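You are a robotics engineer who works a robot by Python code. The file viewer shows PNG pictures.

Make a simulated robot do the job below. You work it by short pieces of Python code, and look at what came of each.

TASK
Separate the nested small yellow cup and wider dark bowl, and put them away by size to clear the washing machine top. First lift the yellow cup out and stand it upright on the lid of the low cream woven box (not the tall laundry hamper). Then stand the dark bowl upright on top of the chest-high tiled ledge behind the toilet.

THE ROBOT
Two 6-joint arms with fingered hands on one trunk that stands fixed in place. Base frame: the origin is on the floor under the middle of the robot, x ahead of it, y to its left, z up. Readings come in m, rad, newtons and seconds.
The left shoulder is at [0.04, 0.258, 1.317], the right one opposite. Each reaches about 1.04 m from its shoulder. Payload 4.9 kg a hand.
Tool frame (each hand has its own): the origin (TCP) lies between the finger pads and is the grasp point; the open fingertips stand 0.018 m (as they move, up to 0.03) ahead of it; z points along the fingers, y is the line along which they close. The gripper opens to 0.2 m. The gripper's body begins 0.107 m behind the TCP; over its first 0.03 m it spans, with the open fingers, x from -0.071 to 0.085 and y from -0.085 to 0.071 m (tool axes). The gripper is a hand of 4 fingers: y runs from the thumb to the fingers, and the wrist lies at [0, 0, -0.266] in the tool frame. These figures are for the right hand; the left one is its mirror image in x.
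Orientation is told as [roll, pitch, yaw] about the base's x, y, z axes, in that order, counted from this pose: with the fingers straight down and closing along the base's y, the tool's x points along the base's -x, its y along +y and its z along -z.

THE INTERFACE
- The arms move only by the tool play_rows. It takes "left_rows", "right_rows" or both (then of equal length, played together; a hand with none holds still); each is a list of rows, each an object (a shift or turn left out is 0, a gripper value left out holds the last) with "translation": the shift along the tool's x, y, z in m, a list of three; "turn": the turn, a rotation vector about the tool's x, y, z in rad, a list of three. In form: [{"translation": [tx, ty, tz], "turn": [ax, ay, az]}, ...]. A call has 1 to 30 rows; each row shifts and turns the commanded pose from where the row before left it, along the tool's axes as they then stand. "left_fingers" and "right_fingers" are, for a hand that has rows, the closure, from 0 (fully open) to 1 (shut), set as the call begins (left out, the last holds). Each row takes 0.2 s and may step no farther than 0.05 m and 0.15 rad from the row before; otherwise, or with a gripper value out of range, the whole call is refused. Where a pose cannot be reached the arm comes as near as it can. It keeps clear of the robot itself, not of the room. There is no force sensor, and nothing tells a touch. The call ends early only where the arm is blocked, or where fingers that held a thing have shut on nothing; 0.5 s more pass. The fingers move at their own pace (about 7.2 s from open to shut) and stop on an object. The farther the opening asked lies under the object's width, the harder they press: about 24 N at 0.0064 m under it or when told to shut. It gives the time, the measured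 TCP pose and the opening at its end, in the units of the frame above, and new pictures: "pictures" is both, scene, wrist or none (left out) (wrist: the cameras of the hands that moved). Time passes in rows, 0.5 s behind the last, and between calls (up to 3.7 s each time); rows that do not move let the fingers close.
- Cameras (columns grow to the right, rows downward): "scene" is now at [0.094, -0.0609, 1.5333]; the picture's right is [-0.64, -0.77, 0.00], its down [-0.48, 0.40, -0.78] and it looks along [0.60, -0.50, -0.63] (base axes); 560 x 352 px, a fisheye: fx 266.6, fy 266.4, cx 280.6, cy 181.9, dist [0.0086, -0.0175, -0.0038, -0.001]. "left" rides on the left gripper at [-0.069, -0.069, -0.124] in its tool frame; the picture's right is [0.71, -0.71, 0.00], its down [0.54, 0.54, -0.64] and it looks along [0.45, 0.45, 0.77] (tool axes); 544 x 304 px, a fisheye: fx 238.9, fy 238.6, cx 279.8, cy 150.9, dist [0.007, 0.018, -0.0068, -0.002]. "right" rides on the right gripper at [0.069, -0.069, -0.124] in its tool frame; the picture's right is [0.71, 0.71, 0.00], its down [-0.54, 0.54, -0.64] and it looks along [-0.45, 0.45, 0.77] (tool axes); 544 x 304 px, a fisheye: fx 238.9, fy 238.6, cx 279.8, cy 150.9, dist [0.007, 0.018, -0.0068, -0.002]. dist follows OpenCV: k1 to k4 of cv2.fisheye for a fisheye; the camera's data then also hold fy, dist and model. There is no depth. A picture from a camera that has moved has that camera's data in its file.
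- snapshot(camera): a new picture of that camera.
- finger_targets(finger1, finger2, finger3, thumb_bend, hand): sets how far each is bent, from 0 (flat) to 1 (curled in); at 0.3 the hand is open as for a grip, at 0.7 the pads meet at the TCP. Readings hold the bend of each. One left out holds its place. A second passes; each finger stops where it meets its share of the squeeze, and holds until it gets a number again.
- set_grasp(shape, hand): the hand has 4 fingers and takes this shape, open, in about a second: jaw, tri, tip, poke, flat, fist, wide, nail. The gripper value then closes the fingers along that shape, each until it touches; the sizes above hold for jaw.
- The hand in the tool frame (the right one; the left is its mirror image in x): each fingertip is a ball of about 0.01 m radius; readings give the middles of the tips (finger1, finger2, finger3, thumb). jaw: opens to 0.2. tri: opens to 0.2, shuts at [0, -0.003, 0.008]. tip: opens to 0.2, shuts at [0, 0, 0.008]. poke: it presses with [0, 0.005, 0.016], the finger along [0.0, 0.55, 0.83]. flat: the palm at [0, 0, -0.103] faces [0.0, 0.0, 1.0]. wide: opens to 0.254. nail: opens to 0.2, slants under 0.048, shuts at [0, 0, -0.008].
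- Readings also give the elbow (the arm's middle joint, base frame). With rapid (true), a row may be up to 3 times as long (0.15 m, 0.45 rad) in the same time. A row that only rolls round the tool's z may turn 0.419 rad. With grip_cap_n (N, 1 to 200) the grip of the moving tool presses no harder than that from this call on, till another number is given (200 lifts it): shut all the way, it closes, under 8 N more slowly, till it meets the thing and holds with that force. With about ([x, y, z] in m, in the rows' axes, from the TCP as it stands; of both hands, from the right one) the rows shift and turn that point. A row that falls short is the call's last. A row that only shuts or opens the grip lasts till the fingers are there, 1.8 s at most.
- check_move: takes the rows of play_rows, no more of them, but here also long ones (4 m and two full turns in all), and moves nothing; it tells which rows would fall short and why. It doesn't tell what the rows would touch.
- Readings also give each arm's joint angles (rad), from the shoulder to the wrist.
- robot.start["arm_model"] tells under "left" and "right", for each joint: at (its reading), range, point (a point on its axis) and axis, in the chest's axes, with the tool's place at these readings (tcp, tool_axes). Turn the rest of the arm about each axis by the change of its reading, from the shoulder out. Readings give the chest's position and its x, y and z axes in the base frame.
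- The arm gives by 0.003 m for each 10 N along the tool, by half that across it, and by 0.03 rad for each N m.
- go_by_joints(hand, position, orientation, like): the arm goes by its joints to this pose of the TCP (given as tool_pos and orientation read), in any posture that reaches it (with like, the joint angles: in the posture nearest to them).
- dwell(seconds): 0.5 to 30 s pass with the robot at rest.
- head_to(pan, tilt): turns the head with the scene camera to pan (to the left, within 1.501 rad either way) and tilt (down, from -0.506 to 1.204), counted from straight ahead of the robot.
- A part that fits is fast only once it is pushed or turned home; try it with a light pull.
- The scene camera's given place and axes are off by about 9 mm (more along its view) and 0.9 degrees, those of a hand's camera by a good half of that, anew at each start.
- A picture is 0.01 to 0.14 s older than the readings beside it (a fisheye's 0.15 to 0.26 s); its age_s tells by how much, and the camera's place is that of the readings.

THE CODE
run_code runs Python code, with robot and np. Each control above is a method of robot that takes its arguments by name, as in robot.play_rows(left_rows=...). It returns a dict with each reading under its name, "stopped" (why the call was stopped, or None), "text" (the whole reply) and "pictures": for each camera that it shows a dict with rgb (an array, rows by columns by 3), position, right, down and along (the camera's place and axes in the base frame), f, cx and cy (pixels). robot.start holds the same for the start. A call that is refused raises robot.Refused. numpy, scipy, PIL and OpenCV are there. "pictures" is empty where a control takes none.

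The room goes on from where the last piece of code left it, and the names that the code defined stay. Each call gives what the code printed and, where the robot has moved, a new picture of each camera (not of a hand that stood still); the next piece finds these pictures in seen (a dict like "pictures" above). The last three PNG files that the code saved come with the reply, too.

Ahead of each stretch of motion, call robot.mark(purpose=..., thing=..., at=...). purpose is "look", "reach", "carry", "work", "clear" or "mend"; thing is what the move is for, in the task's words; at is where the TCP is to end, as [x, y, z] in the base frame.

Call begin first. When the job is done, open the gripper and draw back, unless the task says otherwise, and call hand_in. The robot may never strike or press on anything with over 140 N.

Request:
begin()

```text
The code runs in /workdir/runs/start0.
time: 0.0
left_tool_pos: [0.6038, 0.2593, 0.8923]
left_orientation: [0.0, -0.004, -0.001]
left_finger_gap: 0.2001
left_shape: jaw
left_bend: [0.3, 0.3, 0.3, 0.3]
left_fingertips: [[-0.1102, -0.0004, 0.0078], [-0.0003, 0.1098, 0.0073], [0.1098, 0.0006, 0.0081], [0.0, -0.1094, 0.0089]]
left_joint angles: [0.466, 0.0, 0.0, 1.599, 1.847, 2.861, -2.866]
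left_elbow: [0.2371, 0.2561, 0.9996]
right_tool_pos: [0.4055, -0.462, 1.4328]
right_orientation: [0.001, 0.0, -0.377]
right_finger_gap: 0.1999
right_shape: jaw
right_bend: [0.3, 0.3, 0.3, 0.3]
right_fingertips: [[0.1087, 0.0008, 0.0083], [0.0002, 0.1097, 0.0078], [-0.1095, 0.0009, 0.0084], [0.0003, -0.1104, 0.0082]]
right_joint angles: [0.194, 2.553, 0.0, 1.669, -1.283, 2.073, 1.3]
right_elbow: [0.0134, -0.4641, 1.6291]
chest position: [-0.0012, -0.0001, 1.3168]
chest axes: [[1.0, 0.0, 0.0], [0.0, 1.0, 0.0], [0.0, 0.0, 1.0]]
head pan, tilt: [-0.689, 0.675]
at 0 s; pictures: scene, right, left
```

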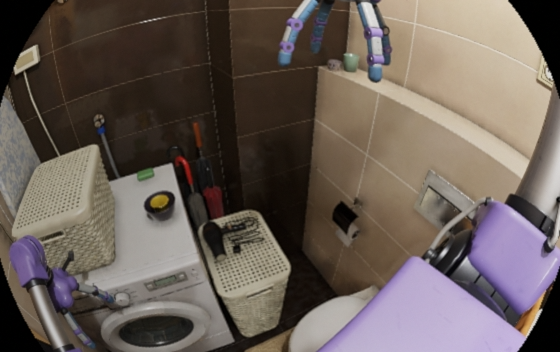

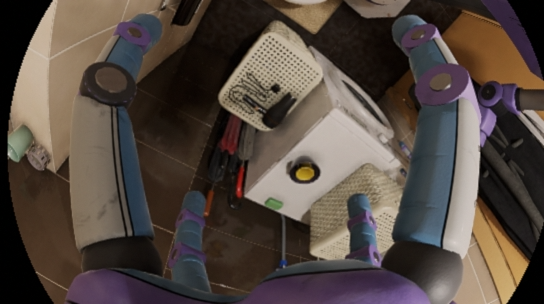

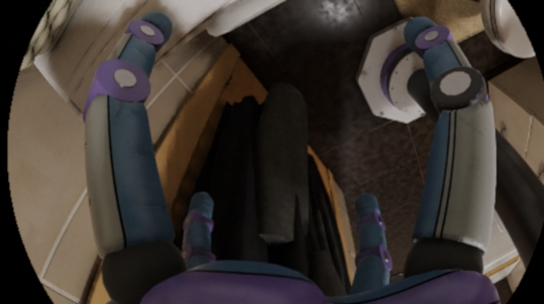

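```python
import cv2, numpy as np
from PIL import Image
print(robot.start.keys())
print(robot.start['arm_model'])
for k,v in robot.start['pictures'].items():
    print(k,{a:b for a,b in v.items() if a!='rgb'})
def up(p,name,box=None,s=3):
    im=p['rgb']
    if box: im=im[box[1]:box[3],box[0]:box[2]]
    Image.fromarray(cv2.resize(im,None,fx=s,fy=s,interpolation=cv2.INTER_CUBIC)).save(name)
P0=robot.start['pictures']
up(P0['scene'],'a.png');up(P0['right'],'b.png');up(P0['left'],'c.png')
```

```text
dict_keys(['stopped', 'text', 'time', 'left_tool_pos', 'left_orientation', 'left_finger_gap', 'left_shape', 'left_bend', 'left_fingertips', 'left_joint angles', 'left_elbow', 'right_tool_pos', 'right_orientation', 'right_finger_gap', 'right_shape', 'right_bend', 'right_fingertips', 'right_joint angles', 'right_elbow', 'chest position', 'chest axes', 'head pan, tilt', 'pictures', 'arm_model'])
{'left': {'at': [0.46635, 0.0, 0.0, 1.5982, 1.84691, 2.8599, -2.86548], 'range': [[-1.15192, 2.96706], [-0.40143, 2.56563], [0.0, 0.0], [0.03491, 2.51327], [-2.86234, 2.86234], [-2.86234, 2.86234], [-3.00197, 3.00197]], 'point': [[0.04, 0.1816, 0.0], [0.04, 0.2581, 0.0], [0.0903, 0.2581, -0.1], [0.237, 0.2581, -0.3186], [0.3647, 0.2581, -0.2871], [0.6029, 0.2581, -0.1589], [0.6031, 0.2581, -0.2139]], 'axis': [[0.0, -1.0, 0.0], [0.8932, 0.0, 0.4496], [0.0, 0.0, 0.0], [0.0, -1.0, -0.0001], [-0.8806, 0.0, -0.4738], [-0.8352, 0.2361, 0.4967], [-0.0042, -0.0001, 1.0]], 'slides': [False, False, False, False, False, False, False], 'tcp': [0.604, 0.2581, -0.4246], 'tool_axes': [[-1.0, 0.0001, -0.0042], [0.0001, 1.0, 0.0001], [0.0042, 0.0001, -1.0]]}, 'right': {'at': [0.19303, 2.55307, 0.0, 1.66871, -1.28212, 2.07363, 1.29992], 'range': [[-1.15192, 2.96706], [-0.40143, 2.56563], [0.0, 0.0], [0.03491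, 2.51327], [-2.86234, 2.86234], [-2.86234, 2.86234], [-3.00197, 3.00197]], 'point': [[0.04, -0.1817, 0.0], [0.04, -0.2581, 0.0], [0.0221, -0.3203, 0.0914], [0.0126, -0.4653, 0.3109], [0.1369, -0.4765, 0.3523], [0.4053, -0.4618, 0.3824], [0.4053, -0.4618, 0.3274]], 'axis': [[0.0, -1.0, 0.0], [-0.9814, 0.0, -0.1918], [0.0, 0.0, 0.0], [-0.1065, 0.8318, 0.5448], [0.9923, 0.0542, 0.1112], [0.5223, 0.6907, -0.5001], [0.0, 0.0001, -1.0]], 'slides': [False, False, False, False, False, False, False], 'tcp': [0.4053, -0.4618, 0.1166], 'tool_axes': [[-0.93, 0.3677, 0.0], [0.3677, 0.93, 0.0001], [0.0, 0.0001, -1.0]]}}
scene {'position': array([ 0.094 , -0.0609,  1.5333]), 'right': array([-0.6355, -0.7721,  0.    ]), 'down': array([-0.4829,  0.3975, -0.7803]), 'along': array([ 0.6024, -0.4959, -0.6255]), 'f': 266.6, 'cx': 280.6, 'cy': 181.9, 'fy': 266.4, 'dist': array([ 0.0086, -0.0175, -0.0038, -0.001 ]), 'model': 'fisheye', 'age_s': 0.204}
right {'position': array([ 0.3155, -0.5019,  1.5563]), 'right': array([-3.99e-01,  9.17e-01,  3.00e-04]), 'down': array([0.7019, 0.3052, 0.6435]), 'along': array([ 0.59  ,  0.257 , -0.7655]), 'f': 238.9, 'cx': 279.8, 'cy': 150.9, 'fy': 238.6, 'dist': array([ 0.007 ,  0.018 , -0.0068, -0.002 ]), 'model': 'fisheye', 'age_s': 0.193}
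left {'position': array([0.673 , 0.1887, 1.017 ]), 'right': array([-0.7071, -0.7071, -0.002 ]), 'down': array([-0.5436,  0.5418,  0.6411]), 'along': array([-0.4522,  0.4544, -0.7675]), 'f': 238.9, 'cx': 279.8, 'cy': 150.9, 'fy': 238.6, 'dist': array([ 0.007 ,  0.018 , -0.0068, -0.002 ]), 'model': 'fisheye', 'age_s': 0.182}
at 0 s; pictures: a.png, b.png, c.png
```

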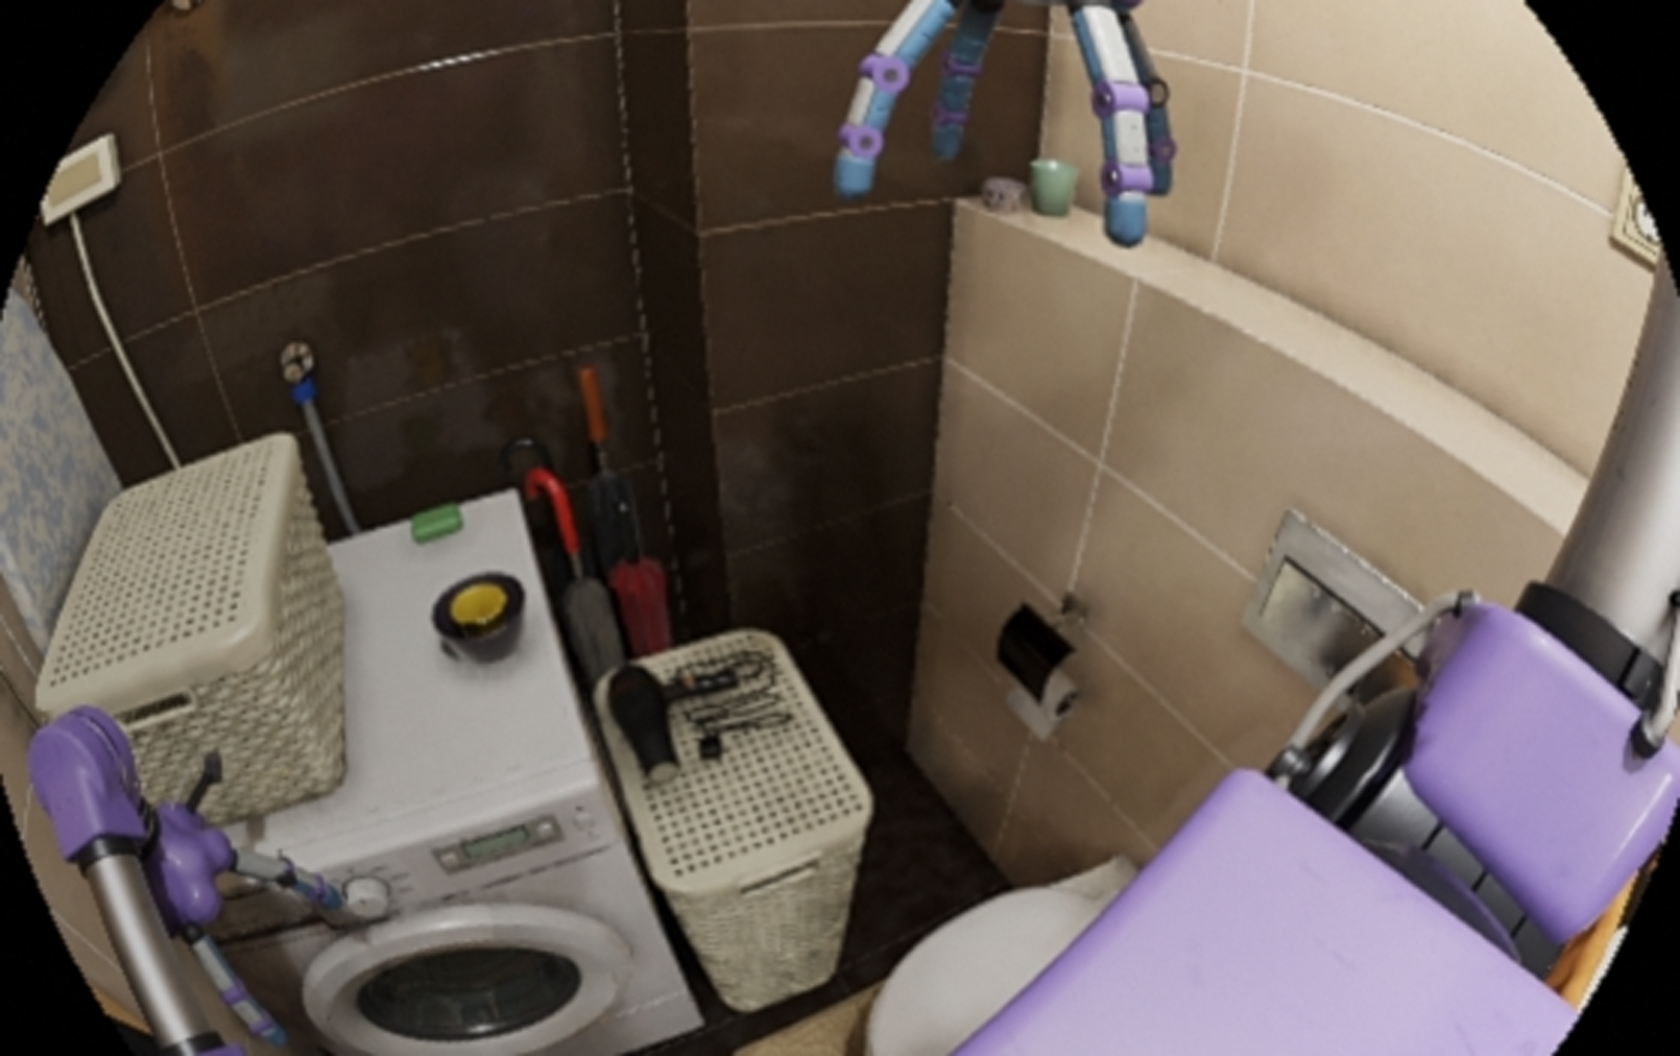

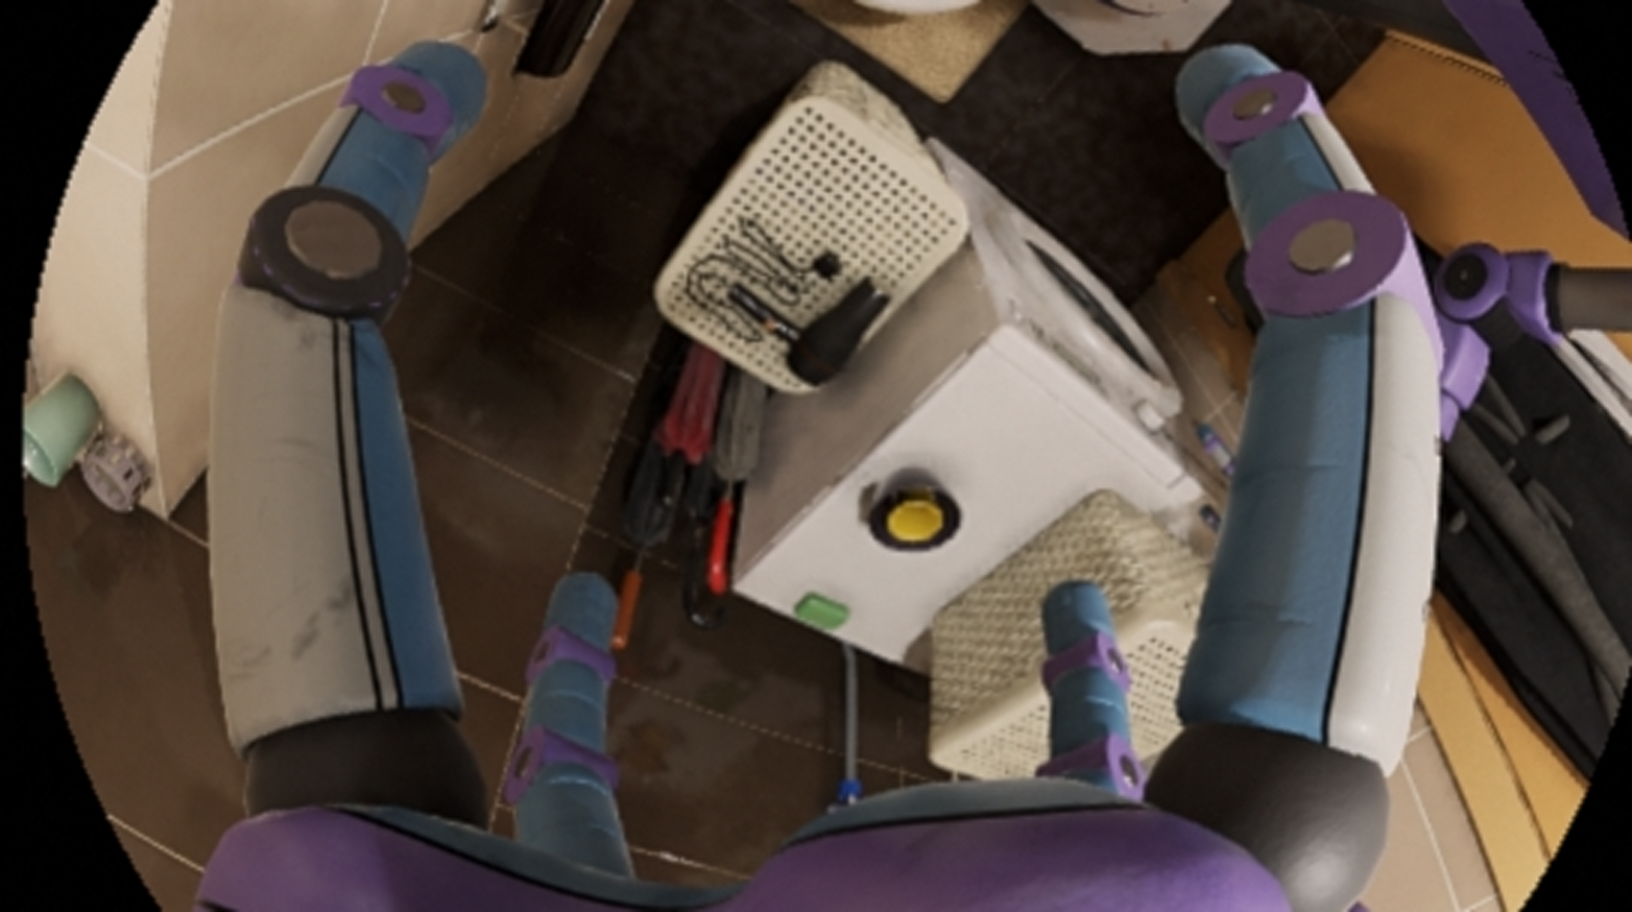

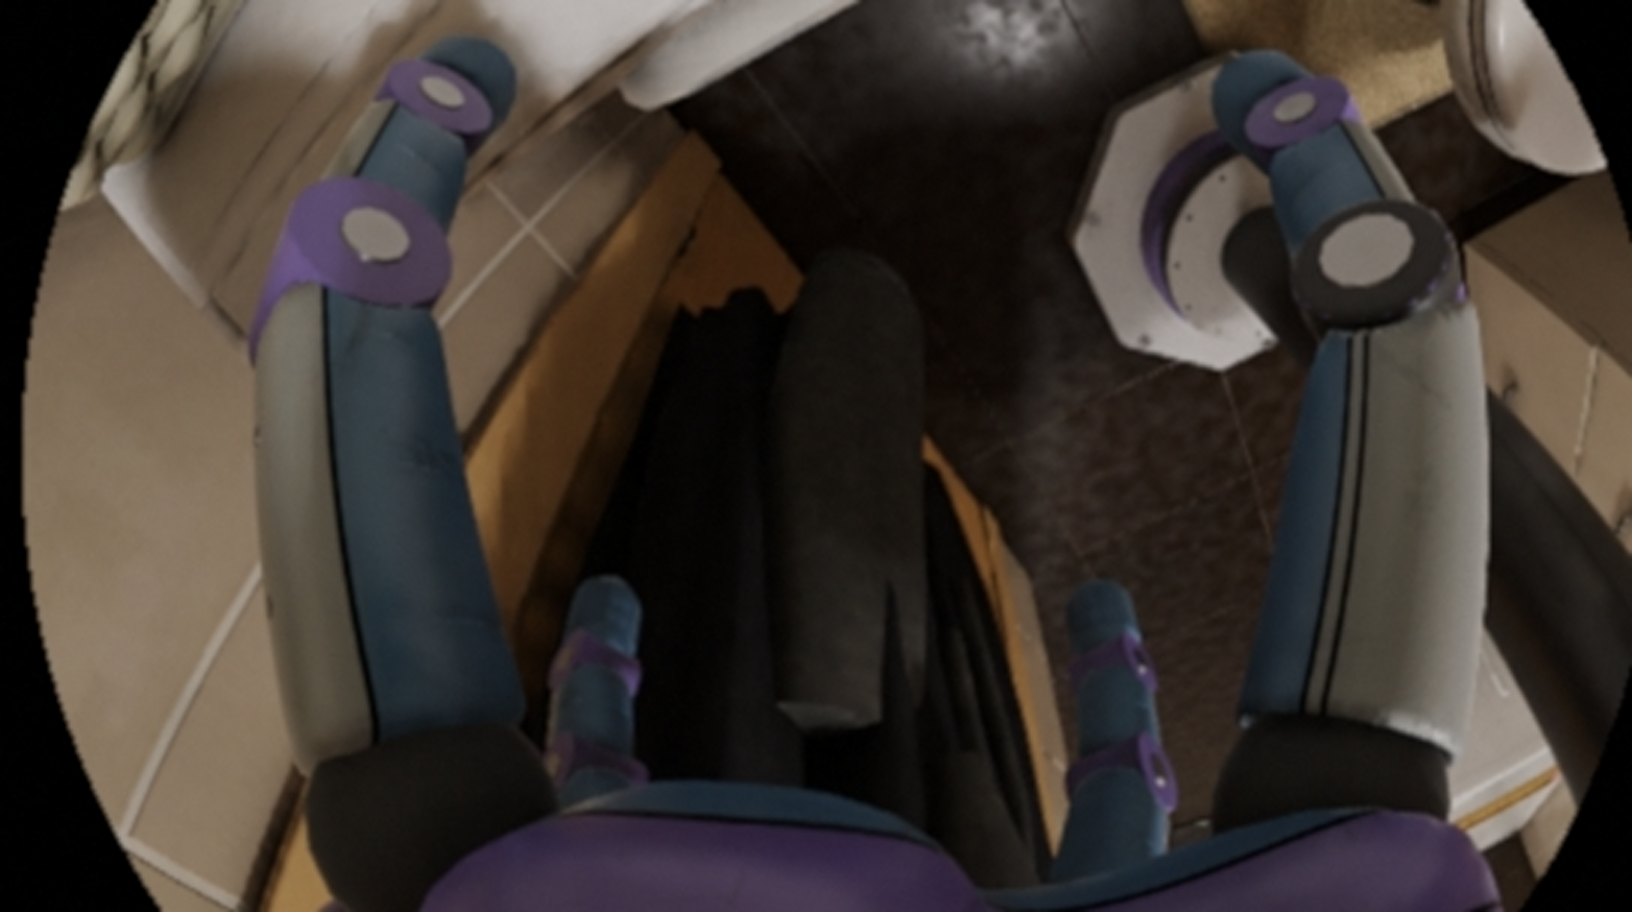

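```python
from scipy.spatial.transform import Rotation as Rot
from scipy.optimize import least_squares
np.set_printoptions(precision=4,suppress=True)
def Kof(p): return np.array([[p['f'],0,p['cx']],[0,p['fy'],p['cy']],[0,0,1.]])
def Rof(p): return np.array([p['right'],p['down'],p['along']]).T
def ray(p,uv):
    x=(uv[0]-p['cx'])/p['f'];y=(uv[1]-p['cy'])/p['fy']
    rd=np.hypot(x,y);k=p['dist'];th=rd
    for _ in range(30):
        f=th*(1+k[0]*th**2+k[1]*th**4+k[2]*th**6+k[3]*th**8)-rd
        th-=f/(1+3*k[0]*th**2+5*k[1]*th**4+7*k[2]*th**6+9*k[3]*th**8)
    d=np.array([np.sin(th)*x/max(rd,1e-9),np.sin(th)*y/max(rd,1e-9),np.cos(th)])
    d=Rof(p)@d
    return d/np.linalg.norm(d)
def proj(p,X):
    X=np.atleast_2d(X);c=(X-p['position'])@Rof(p)
    r=np.hypot(c[:,0],c[:,1]);th=np.arctan2(r,c[:,2]);k=p['dist']
    rd=th*(1+k[0]*th**2+k[1]*th**4+k[2]*th**6+k[3]*th**8)
    r=np.maximum(r,1e-9)
    return np.c_[p['cx']+p['f']*rd*c[:,0]/r,p['cy']+p['fy']*rd*c[:,1]/r]
def tri(*obs):
    A=np.zeros((3,3));b=np.zeros(3)
    for p,uv in obs:
        d=ray(p,uv);M=np.eye(3)-np.outer(d,d);A+=M;b+=M@p['position']
    X=np.linalg.solve(A,b)
    return X,[round(float(np.linalg.norm(np.cross(X-p['position'],ray(p,uv)))),4) for p,uv in obs]
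def onz(p,uv,z):
    d=ray(p,uv);return p['position']+d*(z-p['position'][2])/d[2]
def t3(u,v,s=3,o=(0,0)): return ((u+.5)/s-.5+o[0],(v+.5)/s-.5+o[1])
S,Rr,L=P0['scene'],P0['right'],P0['left']
for n,a,b in [('cup',(478,603),(914,520)),('soap',(436,521),(822,610)),('wm back right',(516,489),(735,586)),('wm front right',(597,765),(1005,325)),('ledge corner',(955,201),(166,516)),('green cup top',(1053,167),(32,450)),('box back right',(290,437),(935,760)),('valve',(303,390),(850,793)),('tile',(1136,279),(148,178)),('plug',(710,746),(826,264)),('orange top',(588,370),(620,645))]:
    print(n,*tri((S,t3(*a)),(Rr,t3(*b))))
up(S,'a.png',(130,175,190,235),14);up(Rr,'b.png',(275,140,335,200),14)
```

```text
cup [ 0.8953 -0.143   0.9001] [0.007, 0.007]
soap [ 1.186  -0.1542  0.8514] [0.01, 0.01]
wm back right [ 1.2042 -0.2983  0.8358] [0.0099, 0.0099]
wm front right [ 0.6128 -0.1668  0.8598] [0.0096, 0.0096]
ledge corner [ 0.8878 -0.9356  1.2405] [0.0082, 0.0082]
green cup top [ 0.7641 -1.0032  1.3136] [0.009, 0.009]
box back right [1.148  0.0105 1.1001] [0.002, 0.002]
valve [ 1.3771 -0.0217  1.0702] [0.0045, 0.0045]
tile [ 0.5238 -0.8491  1.2511] [0.0051, 0.0051]
plug [ 0.7205 -0.3464  0.6399] [0.0078, 0.0078]
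orange top [ 1.2023 -0.457   0.9979] [0.0049, 0.0049]
at 0 s; pictures: a.png, b.png
```

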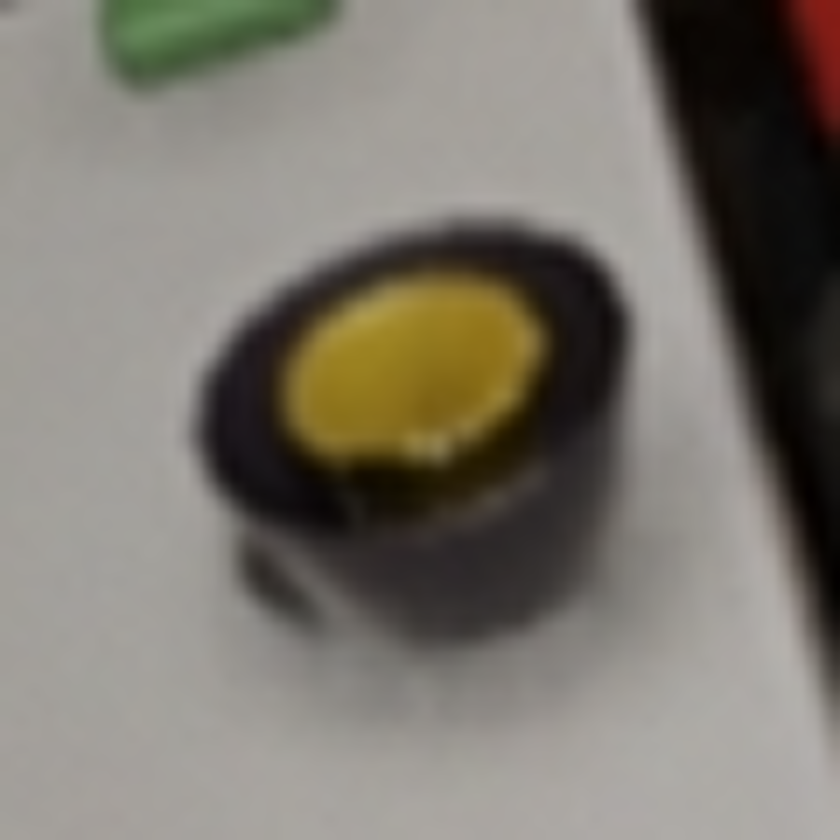

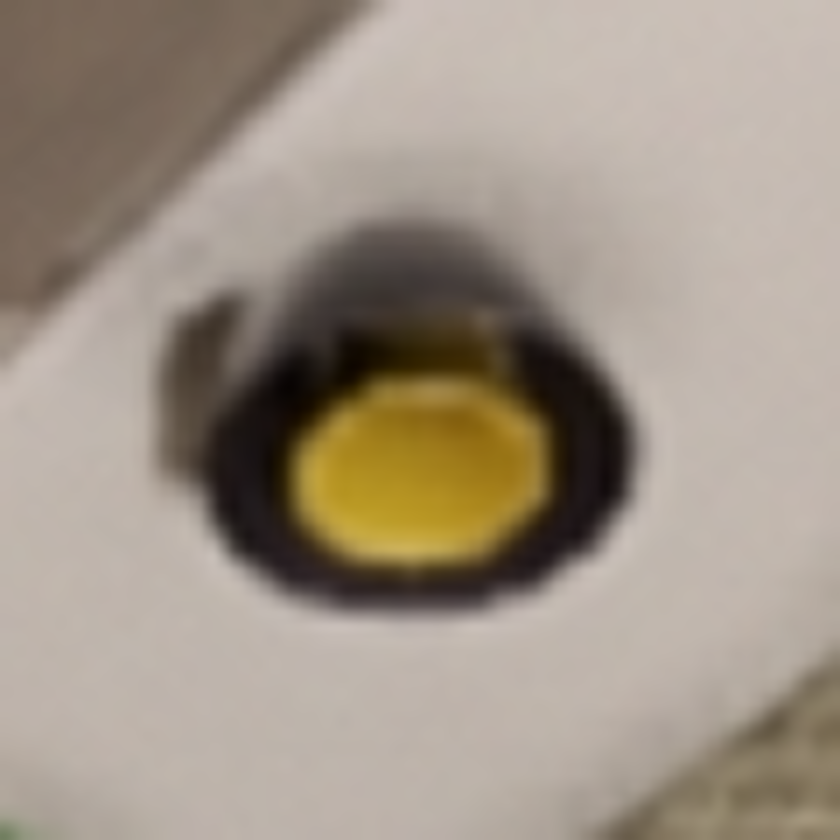

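```python
def avg(cam,n=6):
    ps=[robot.snapshot(camera=cam)['pictures'][cam] for _ in range(n)]
    p=dict(ps[-1]);p['rgb']=np.mean([q['rgb'].astype(float) for q in ps],0).round().astype(np.uint8)
    return p
S0=avg('scene');R0=avg('right')
print(S0['position'],R0['position'],R0['along'])
def upg(p,name,box,s,g=0.7):
    im=p['rgb'][box[1]:box[3],box[0]:box[2]]
    im=cv2.resize(im,None,fx=s,fy=s,interpolation=cv2.INTER_CUBIC)
    Image.fromarray((255*(im/255.)**g).astype(np.uint8)).save(name)
upg(S0,'a.png',(0,120,240,320),6,1);upg(S0,'b.png',(300,20,560,220),6,1.3);upg(R0,'c.png',(220,90,420,280),6,1)
AM=robot.start['arm_model'];CH=np.array(robot.start['chest position'])
def fk(q,hand='right',pts=False):
    m=AM[hand];R=np.eye(3);t=np.zeros(3);P=[]
    for i in range(7):
        a=np.array(m['axis'][i]);p=np.array(m['point'][i])
        P.append(R@p+t+CH)
        if np.linalg.norm(a)<.5: continue
        Ri=Rot.from_rotvec(a/np.linalg.norm(a)*(q[i]-m['at'][i])).as_matrix()
        t=R@(p-Ri@p)+t;R=R@Ri
    pos=R@np.array(m['tcp'])+t+CH;Rt=R@np.array(m['tool_axes']).T
    return (pos,Rt,np.array(P)) if pts else (pos,Rt)
RD=np.diag([-1.,1,-1])
def R_of(o): return Rot.from_euler('xyz',o).as_matrix()@RD
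def o_of(R): return Rot.from_matrix(R@RD).as_euler('xyz')
print(fk(robot.start['right_joint angles'],pts=True),R_of(robot.start['right_orientation']))
print(fk(robot.start['left_joint angles'],'left'),R_of(robot.start['left_orientation']))
```

```text
[ 0.094  -0.0609  1.5333] [ 0.3155 -0.5019  1.5563] [ 0.59    0.257  -0.7655]
(array([ 0.4041, -0.4622,  1.4336]), array([[-0.9301,  0.3674,  0.0012],
       [ 0.3674,  0.9301, -0.0011],
       [-0.0016, -0.0005, -1.    ]]), array([[ 0.0388, -0.1818,  1.3168],
       [ 0.0388, -0.2582,  1.3168],
       [ 0.0208, -0.3204,  1.4082],
       [ 0.0111, -0.4654,  1.6277],
       [ 0.1354, -0.4766,  1.6691],
       [ 0.4037, -0.4619,  1.6994],
       [ 0.4038, -0.4619,  1.6444]])) [[-0.9298  0.3681  0.0004]
 [ 0.3681  0.9298  0.0009]
 [ 0.      0.001  -1.    ]]
(array([0.6027, 0.2577, 0.8923]), array([[-1.    ,  0.0001,  0.0044],
       [ 0.0001,  1.    , -0.0009],
       [-0.0044, -0.0009, -1.    ]])) [[-1.     0.001  0.004]
 [ 0.001  1.    -0.   ]
 [-0.004  0.    -1.   ]]
at 0 s; pictures: a.png, b.png, c.png
```

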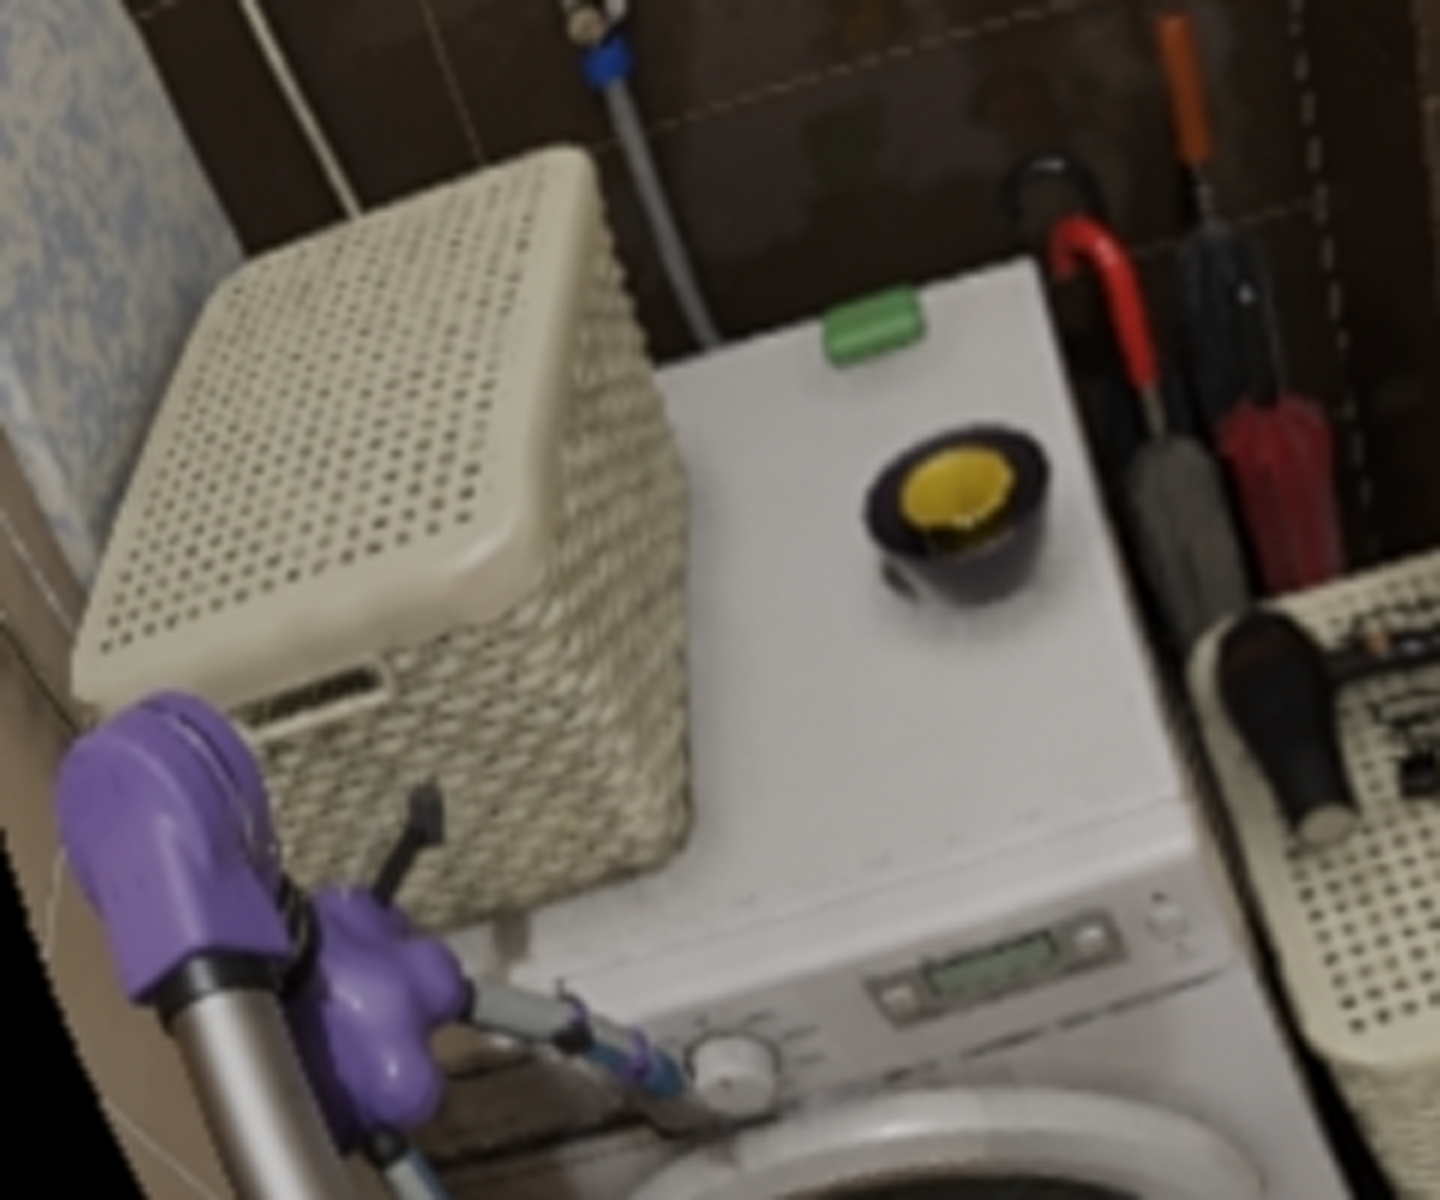

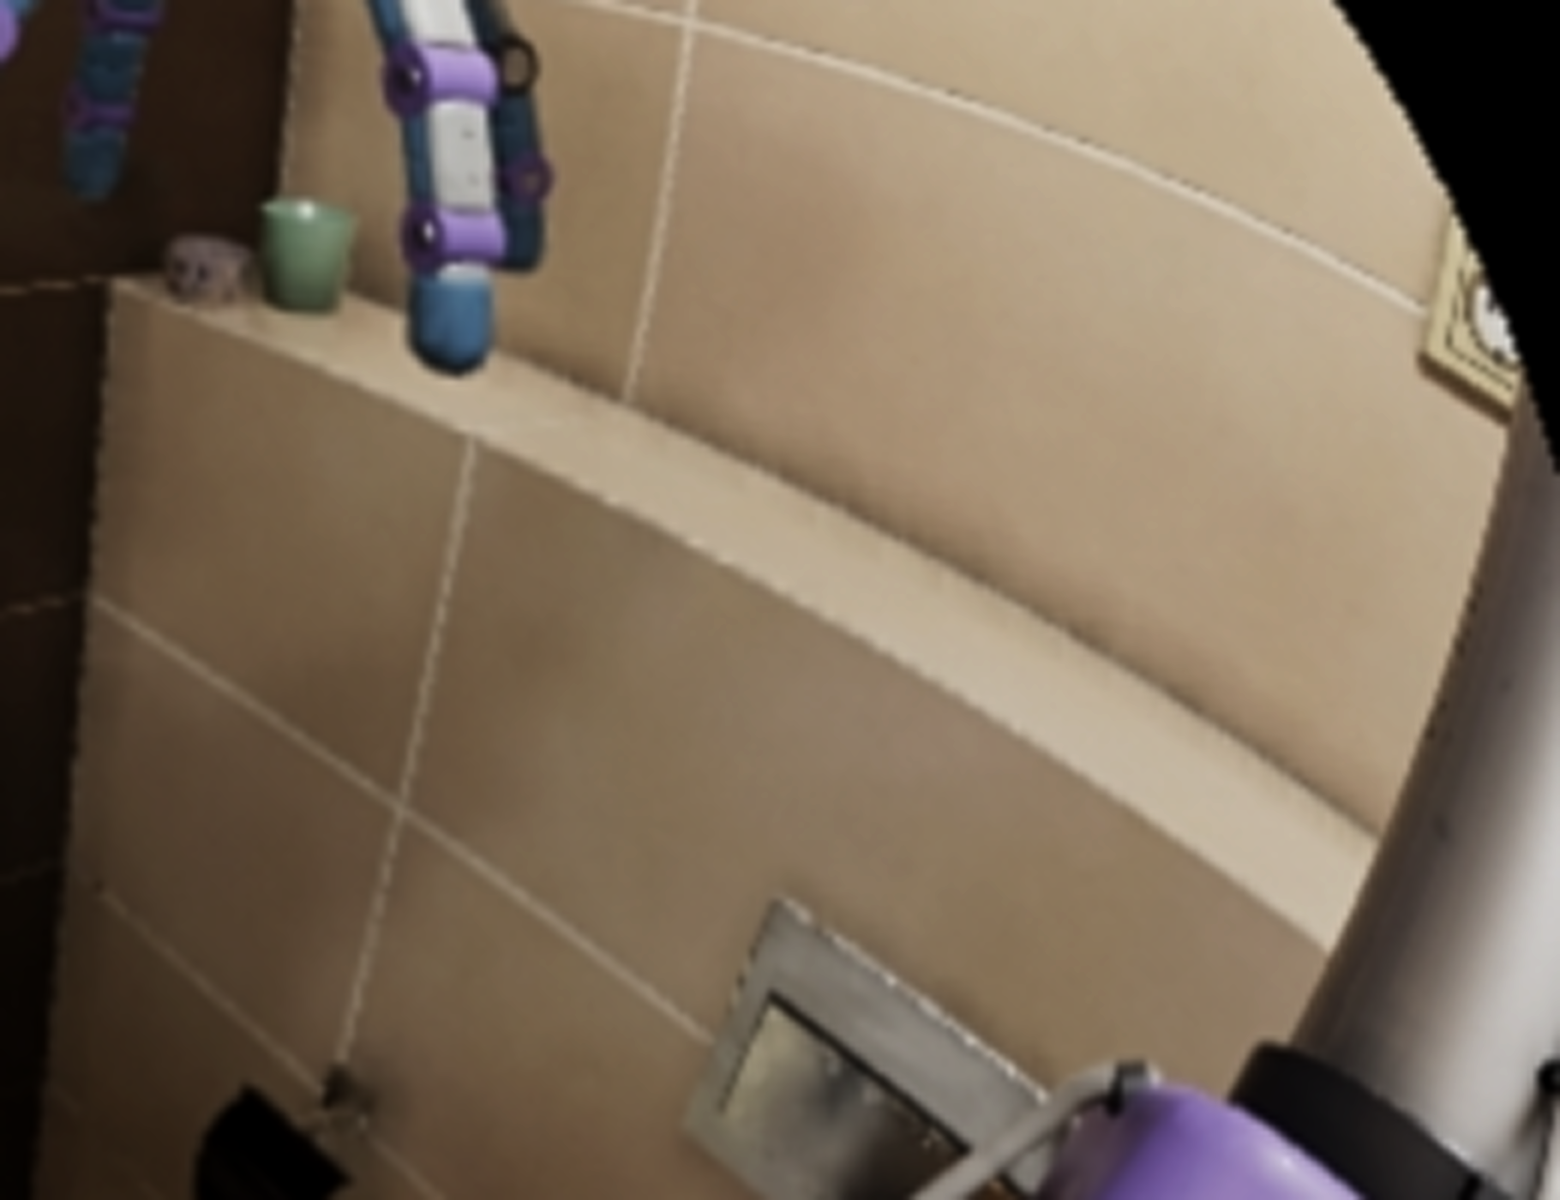

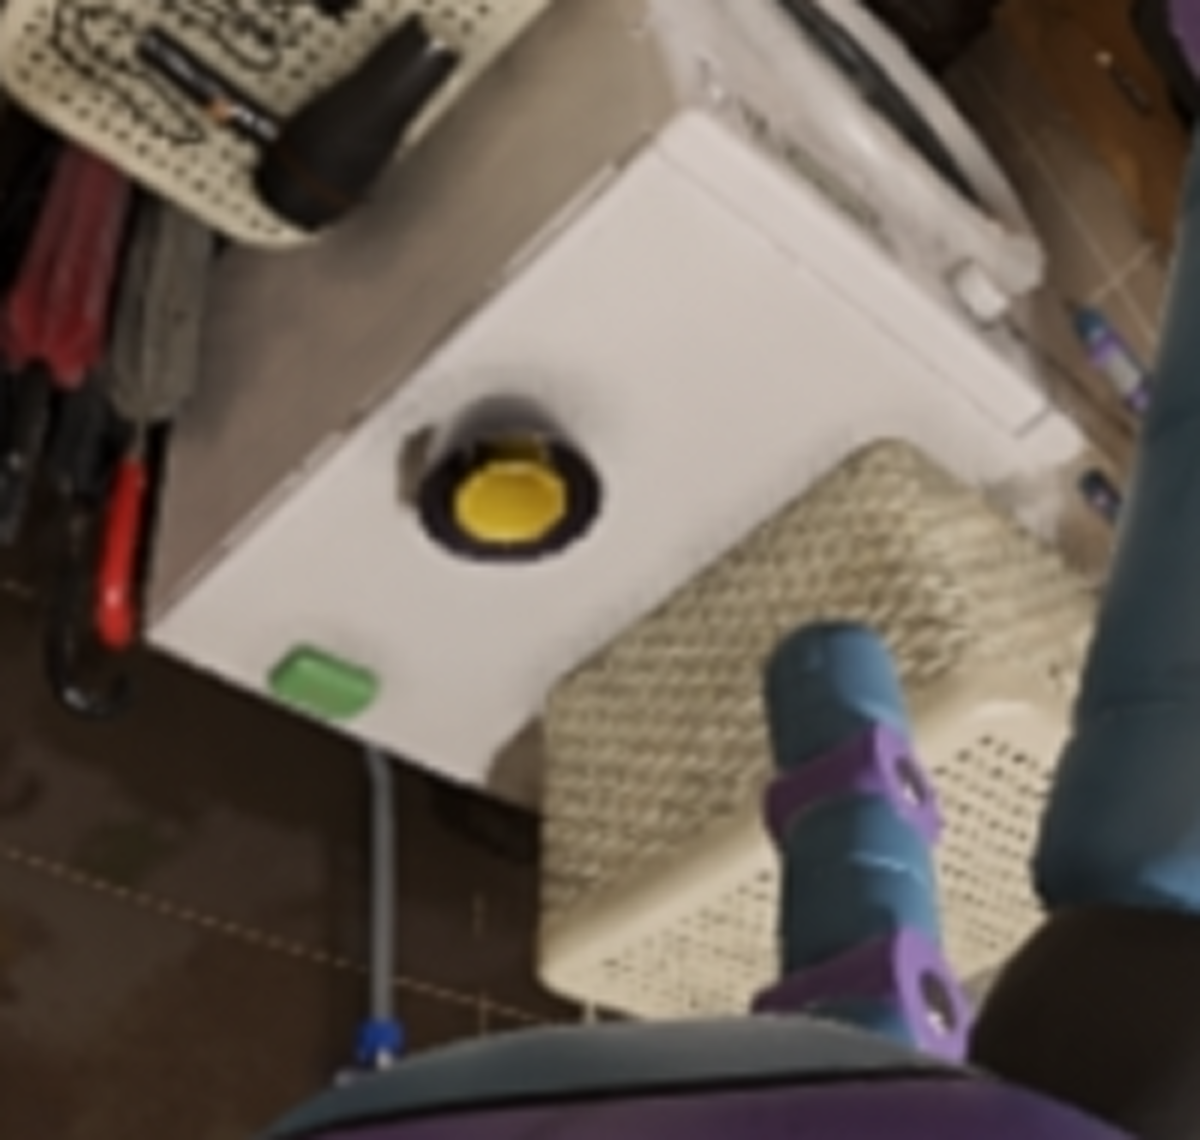

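```python
def tipsW(r,h='right'):
    return np.array(r[h+'_tool_pos'])+np.array(r[h+'_fingertips'])@R_of(r[h+'_orientation']).T
st=robot.start
print('right tips in scene x3',(proj(S0,tipsW(st))+.5)*3-.5)
print('left tips in scene x3',(proj(S0,tipsW(st,'left'))+.5)*3-.5)
print('right tips in right x3',(proj(R0,tipsW(st))+.5)*3-.5)
print('left tips in right x3',(proj(R0,tipsW(st,'left'))+.5)*3-.5)
A=lambda u,v:t3(u,v,6,(0,120));B=lambda u,v:t3(u,v,6,(300,20));C=lambda u,v:t3(u,v,6,(220,90))
for n,a,c in [('hole FR',(464,518),(989,741)),('hole BR',(541,180),(610,965)),('wm seam',(1178,797),(657,149)),('wm BR',(1033,258),(146,636)),('cup',(958,487),(511,501)),('soap',(874,322),(325,686)),('blue',(607,63),(380,1040)),('dryer orange',(1377,638),(222,110))]:
    print(n,*tri((S0,A(*a)),(R0,C(*c))))
for uv in [(464,518),(541,180),(107,647),(235,290)]: print('lid',onz(S0,A(*uv),1.10))
for uv in [(110,279),(474,436),(900,660),(1325,950)]: print('front',onz(S0,B(*uv),1.245))
for uv in [(360,298),(627,403),(1000,596),(1375,843)]: print('back',onz(S0,B(*uv),1.245))
```

```text
right tips in scene x3 [[1123.1956  235.8245]
 [ 855.6653  190.3585]
 [ 948.0806  152.108 ]
 [1159.6455  187.68  ]]
left tips in scene x3 [[ 234.9602  862.8532]
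 [ 180.8321  980.5159]
 [ 283.3642 1038.0375]
 [ 338.1037  903.9505]]
right tips in right x3 [[1239.8042  108.2247]
 [1088.1581  612.8522]
 [ 598.9155  612.1177]
 [ 443.7229   96.4454]]
left tips in right x3 [[1212.1267  508.7824]
 [1305.0972  478.5014]
 [1311.9374  397.4396]
 [1210.4313  429.3615]]
hole FR [0.7879 0.1143 1.102 ] [0.0037, 0.0037]
hole BR [1.11   0.0383 1.1059] [0.0066, 0.0066]
wm seam [ 0.6487 -0.1649  0.8384] [0.0048, 0.0048]
wm BR [ 1.2129 -0.3     0.8321] [0.0087, 0.0087]
cup [ 0.892  -0.1432  0.9026] [0.0063, 0.0063]
soap [ 1.1853 -0.1544  0.8545] [0.0075, 0.0075]
blue [ 1.3771 -0.0219  1.0661] [0.0064, 0.0064]
dryer orange [ 0.8365 -0.3844  0.6526] [0.0079, 0.0079]
lid [0.7979 0.1175 1.1   ]
lid [1.1409 0.0428 1.1   ]
lid [0.858  0.3746 1.1   ]
lid [1.2138 0.3044 1.1   ]
front [ 0.9032 -0.9423  1.245 ]
front [ 0.5403 -0.8696  1.245 ]
front [ 0.2492 -0.8154  1.245 ]
front [ 0.     -0.7662  1.245 ]
back [ 0.7732 -1.0817  1.245 ]
back [ 0.5257 -1.0468  1.245 ]
back [ 0.2372 -0.9836  1.245 ]
back [-0.0212 -0.9317  1.245 ]
at 0 s; pictures: none, as the robot has not moved
```

```python
LIM=np.array(AM['right']['range']);IDX=[0,1,3,4,5,6]
def ik(pos,R,q0,hand='right'):
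    q0=np.array(q0,float)
    def f(x):
        q=np.zeros(7);q[IDX]=x;p,Rt=fk(q,hand)
        return np.r_[p-pos,0.3*Rot.from_matrix(Rt@R.T).as_rotvec(),1e-4*(x-q0[IDX])]
    x0=np.clip(q0[IDX],LIM[IDX,0]+1e-4,LIM[IDX,1]-1e-4)
    s=least_squares(f,x0,bounds=(LIM[IDX,0],LIM[IDX,1]))
    q=np.zeros(7);q[IDX]=s.x
    return q,np.linalg.norm(s.fun[:6])
def Rt(tilt,yaw,roll=0):
    return Rot.from_euler('z',yaw,degrees=True).as_matrix()@Rot.from_euler('y',-tilt,degrees=True).as_matrix()@RD@Rot.from_euler('z',roll,degrees=True).as_matrix()
q0=np.array(st['right_joint angles'])
for e in [0.035,0.1,0.2,0.3,0.4,0.5,0.7]:
    q=q0.copy();q[3]=e;P=fk(q,pts=True)[2];print(e,np.linalg.norm(P[5]-P[1]))
from scipy.spatial.transform import Slerp
def track(q,p0,R0_,p1,R1,n=12,show=False):
    sl=Slerp([0,1],Rot.from_matrix([R0_,R1]));me=0
    for t in np.linspace(0,1,n+1)[1:]:
        q,e=ik(np.array(p0)*(1-t)+np.array(p1)*t,sl(t).as_matrix(),q);me=max(me,e)
        if show: print(round(t,2),q,round(e,4),fk(q,pts=True)[2][3])
    return q,me
p0=np.array(st['right_tool_pos']);Rs=R_of(st['right_orientation'])
for tl in [25,28,30,33,36,40]:
    q,e=track(q0,p0,Rs,[0.883,-0.144,0.91],Rt(tl,8));print(tl,q,round(e,4))
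    for pl in [[0.83,0.145,1.17],[0.86,0.17,1.17]]:
        q2,e=track(q,[0.883,-0.144,0.91],Rt(tl,8),pl,Rt(tl,27));print('   ',pl,q2,round(e,4))
```

```text
0.035 0.7720372785438163
0.1 0.7733220069591311
0.2 0.7737050765775471
0.3 0.7721562351042577
0.4 0.768679365605811
0.5 0.7632831852130927
0.7 0.7467917928107212
25 [-0.9035  2.5656  0.      1.7336  1.415   0.4243 -0.7349] 0.3107
    [0.83, 0.145, 1.17] [-0.396   2.5656  0.      2.1442  1.2444  0.4762 -0.7257] 0.4455
    [0.86, 0.17, 1.17] [-0.4124  2.5656  0.      2.1255  1.2577  0.5071 -0.7581] 0.4797
28 [-0.9094  2.5656  0.      1.7395  1.4973  0.4461 -0.8397] 0.3061
    [0.83, 0.145, 1.17] [-0.4016  2.5656  0.      2.1487  1.3075  0.4915 -0.8095] 0.44
    [0.86, 0.17, 1.17] [-0.4178  2.5656  0.      2.1295  1.3127  0.5226 -0.8339] 0.4743
30 [-0.9137  2.5656  0.      1.743   1.5459  0.4628 -0.9045] 0.3031
    [0.83, 0.145, 1.17] [-0.4055  2.5656  0.      2.1515  1.3464  0.5032 -0.863 ] 0.4364
    [0.86, 0.17, 1.17] [-0.4215  2.5656  0.      2.132   1.3466  0.5342 -0.8824] 0.4708
33 [-0.9204  2.5656  0.      1.7481  1.6103  0.4907 -0.9946] 0.2989
    [0.83, 0.145, 1.17] [-0.4116  2.5656  0.      2.1556  1.3999  0.5228 -0.9396] 0.4312
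    [0.86, 0.17, 1.17] [-0.4272  2.5656  0.      2.1356  1.3932  0.553  -0.9514] 0.4658
36 [-0.9276  2.5656  0.      1.7526  1.6648  0.5215 -1.0766] 0.295
    [0.83, 0.145, 1.17] [-0.4181  2.5656  0.      2.1593  1.4473  0.5447 -1.0114] 0.4263
    [0.86, 0.17, 1.17] [-0.4333  2.5656  0.      2.1389  1.4352  0.574  -1.0171] 0.4611
40 [-0.938   2.5656  0.      1.7578 -1.1285 -0.5665  2.2563] 0.2903
    [0.83, 0.145, 1.17] [-0.4275  2.5656  0.      2.1639 -1.3443 -0.5769  2.3354] 0.42
    [0.86, 0.17, 1.17] [-0.4419  2.5656  0.      2.143  -1.3479 -0.6045  2.3517] 0.455
at 0 s; pictures: none, as the robot has not moved
```

```python
rng=np.random.default_rng(0)
def allik(pos,R,n=24):
    out=[];best=9
    for _ in range(n):
        q,e=ik(np.array(pos),R,rng.uniform(LIM[:,0],LIM[:,1]));best=min(best,e)
        if e<5e-4 and not any(np.abs(q-o).max()<.03 for o in out): out.append(q)
    return out,best
for tl in [28,30,35]:
    for pl,yw in [([0.883,-0.144,0.91],8),([0.83,0.145,1.17],27)]:
        o,b=allik(pl,Rt(tl,yw));print(tl,pl,round(b,4))
        for q in o: print('    ',q)
o,b=allik([0.35,-0.9,1.31],Rt(35,-80));print(o,b)
```

```text
28 [0.883, -0.144, 0.91] 0.0
     [ 0.974  -0.1388  0.      0.6959  2.6803  1.4025  1.1363]
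     [ 0.974  -0.1389  0.      0.6961  0.3381 -1.4027 -1.2061]
28 [0.83, 0.145, 1.17] 0.0385
30 [0.883, -0.144, 0.91] 0.0
     [ 0.932  -0.1403  0.      0.7601  2.6838  1.3868  1.1369]
     [ 0.932  -0.1404  0.      0.7603  0.3302 -1.387  -1.2169]
30 [0.83, 0.145, 1.17] 0.0394
35 [0.883, -0.144, 0.91] 0.0
     [ 0.8421 -0.1436  0.      0.8878  0.3062 -1.3257 -1.251 ]
     [ 0.8421 -0.1435  0.      0.8876  2.7033  1.3255  1.1463]
35 [0.83, 0.145, 1.17] 0.0458
[] 0.0427177961051003
at 0 s; pictures: none, as the robot has not moved
```

```python
qa=np.array([0.932,-0.14,0,0.76,0.33,-1.387,-1.217]);qb=np.array([0.932,-0.14,0,0.76,2.68,1.387,1.137])
for tl in [18,20,22,24,26]:
    print(tl,ik([0.885,-0.144,0.91],Rt(tl,8),qa))
for pl in [[0.83,0.145,1.17],[0.85,0.16,1.17]]:
  for tl in [24,27,30,35,40]:
    for yw in [40,50,60,70]:
        q,e=ik(pl,Rt(tl,yw),qa)
        if e<0.012: print(pl,tl,yw,q,round(e,4))
for x in [0.1,0.2,0.3,0.4,0.5,0.6]:
    y=-0.766-0.195*x-0.08
    for tl in [20,30,40]:
        o,b=allik([x,y,1.31],Rt(tl,-90),8);print(x,round(y,3),tl,round(b,4),[q.round(2).tolist() for q in o])
```

```text
18 (array([ 1.2803, -0.1314,  0.    ,  0.17  ,  0.3349, -1.3174, -1.2116]), np.float64(0.010438418563141143))
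20 (array([ 1.2763, -0.1312,  0.    ,  0.17  ,  0.3238, -1.2853, -1.2229]), np.float64(0.004123866644575957))
22 (array([ 1.1853, -0.1325,  0.    ,  0.3352,  0.3354, -1.345 , -1.2076]), np.float64(2.2530118988530924e-07))
24 (array([ 1.0948, -0.1346,  0.    ,  0.4955,  0.3428, -1.3892, -1.199 ]), np.float64(7.308629315725304e-08))
26 (array([ 1.0343, -0.1364,  0.    ,  0.5971,  0.3409, -1.3975, -1.2018]), np.float64(3.159015910712234e-08))
[0.83, 0.145, 1.17] 27 50 [ 1.6188 -0.4014  0.      0.1337  0.7024 -1.5624 -1.5883] 0.0089
[0.83, 0.145, 1.17] 30 50 [ 1.6691 -0.4011  0.      0.0349  0.7009 -1.4582 -1.646 ] 0.0001
[0.83, 0.145, 1.17] 30 60 [ 1.5894 -0.3783  0.      0.1699  0.7983 -1.5823 -1.7765] 0.0081
[0.83, 0.145, 1.17] 35 50 [ 1.3453 -0.4014  0.      0.5874  0.7224 -1.6969 -1.5387] 0.0052
[0.83, 0.145, 1.17] 35 60 [ 1.4401 -0.3697  0.      0.4163  0.8335 -1.6584 -1.7441] 0.0
[0.83, 0.145, 1.17] 35 70 [ 1.5718 -0.3391  0.      0.17    0.94   -1.5839 -1.9966] 0.0098
[0.83, 0.145, 1.17] 40 50 [ 1.2297 -0.4014  0.      0.7633  0.7322 -1.6938 -1.5613] 0.0062
[0.83, 0.145, 1.17] 40 60 [ 1.3    -0.3665  0.      0.6389  0.862  -1.6952 -1.7336] 0.0
[0.83, 0.145, 1.17] 40 70 [ 1.5557 -0.3201  0.      0.1705  0.9983 -1.538  -2.0578] 0.0001
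[0.85, 0.16, 1.17] 35 50 [ 1.574  -0.4     0.      0.17    0.6886 -1.4131 -1.669 ] 0.0029
[0.85, 0.16, 1.17] 40 50 [ 1.3543 -0.4014  0.      0.5332  0.6945 -1.5319 -1.6236] 0.0014
[0.85, 0.16, 1.17] 40 60 [ 1.5549 -0.3571  0.      0.17    0.851  -1.4031 -1.916 ] 0.0021
0.1 -0.865 20 0.1323 []
0.1 -0.865 30 0.1554 []
0.1 -0.865 40 0.1798 []
0.2 -0.885 20 0.0808 []
0.2 -0.885 30 0.1039 []
0.2 -0.885 40 0.1276 []
0.3 -0.904 20 0.0213 []
0.3 -0.904 30 0.0446 []
0.3 -0.904 40 0.0667 []
0.4 -0.924 20 0.0 [[1.31, 1.11, 0.0, 0.91, 1.35, -2.84, 0.26], [-0.13, 2.03, 0.0, 0.91, 2.33, -1.87, -0.01], [1.31, 1.11, 0.0, 0.91, 1.94, 2.84, 0.85]]
0.4 -0.924 30 0.0 [[0.11, 1.9, 0.0, 1.16, -2.41, 1.93, 2.06], [1.0, 1.24, 0.0, 1.16, 1.43, -2.66, 0.27], [1.0, 1.24, 0.0, 1.16, 2.35, 2.66, 1.19]]
0.4 -0.924 40 0.0011 []
0.5 -0.944 20 0.0126 []
0.5 -0.944 30 0.0 [[-0.63, 2.26, 0.0, 0.63, -1.55, 1.56, 2.04], [-0.63, 2.26, 0.0, 0.63, 2.51, -1.56, -0.18], [1.53, 0.88, 0.0, 0.63, 2.07, 2.18, 1.38], [1.53, 0.88, 0.0, 0.63, 0.46, -2.18, -0.23]]
0.5 -0.944 40 0.0 [[-0.44, 2.2, 0.0, 0.93, 2.11, -1.46, 0.04], [1.25, 0.94, 0.0, 0.93, 0.59, -2.2, -0.16], [1.25, 0.94, 0.0, 0.93, 2.18, 2.2, 1.44]]
0.6 -0.963 20 0.0695 []
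0.6 -0.963 30 0.0437 []
0.6 -0.963 40 0.0193 []
at 0 s; pictures: none, as the robot has not moved
```

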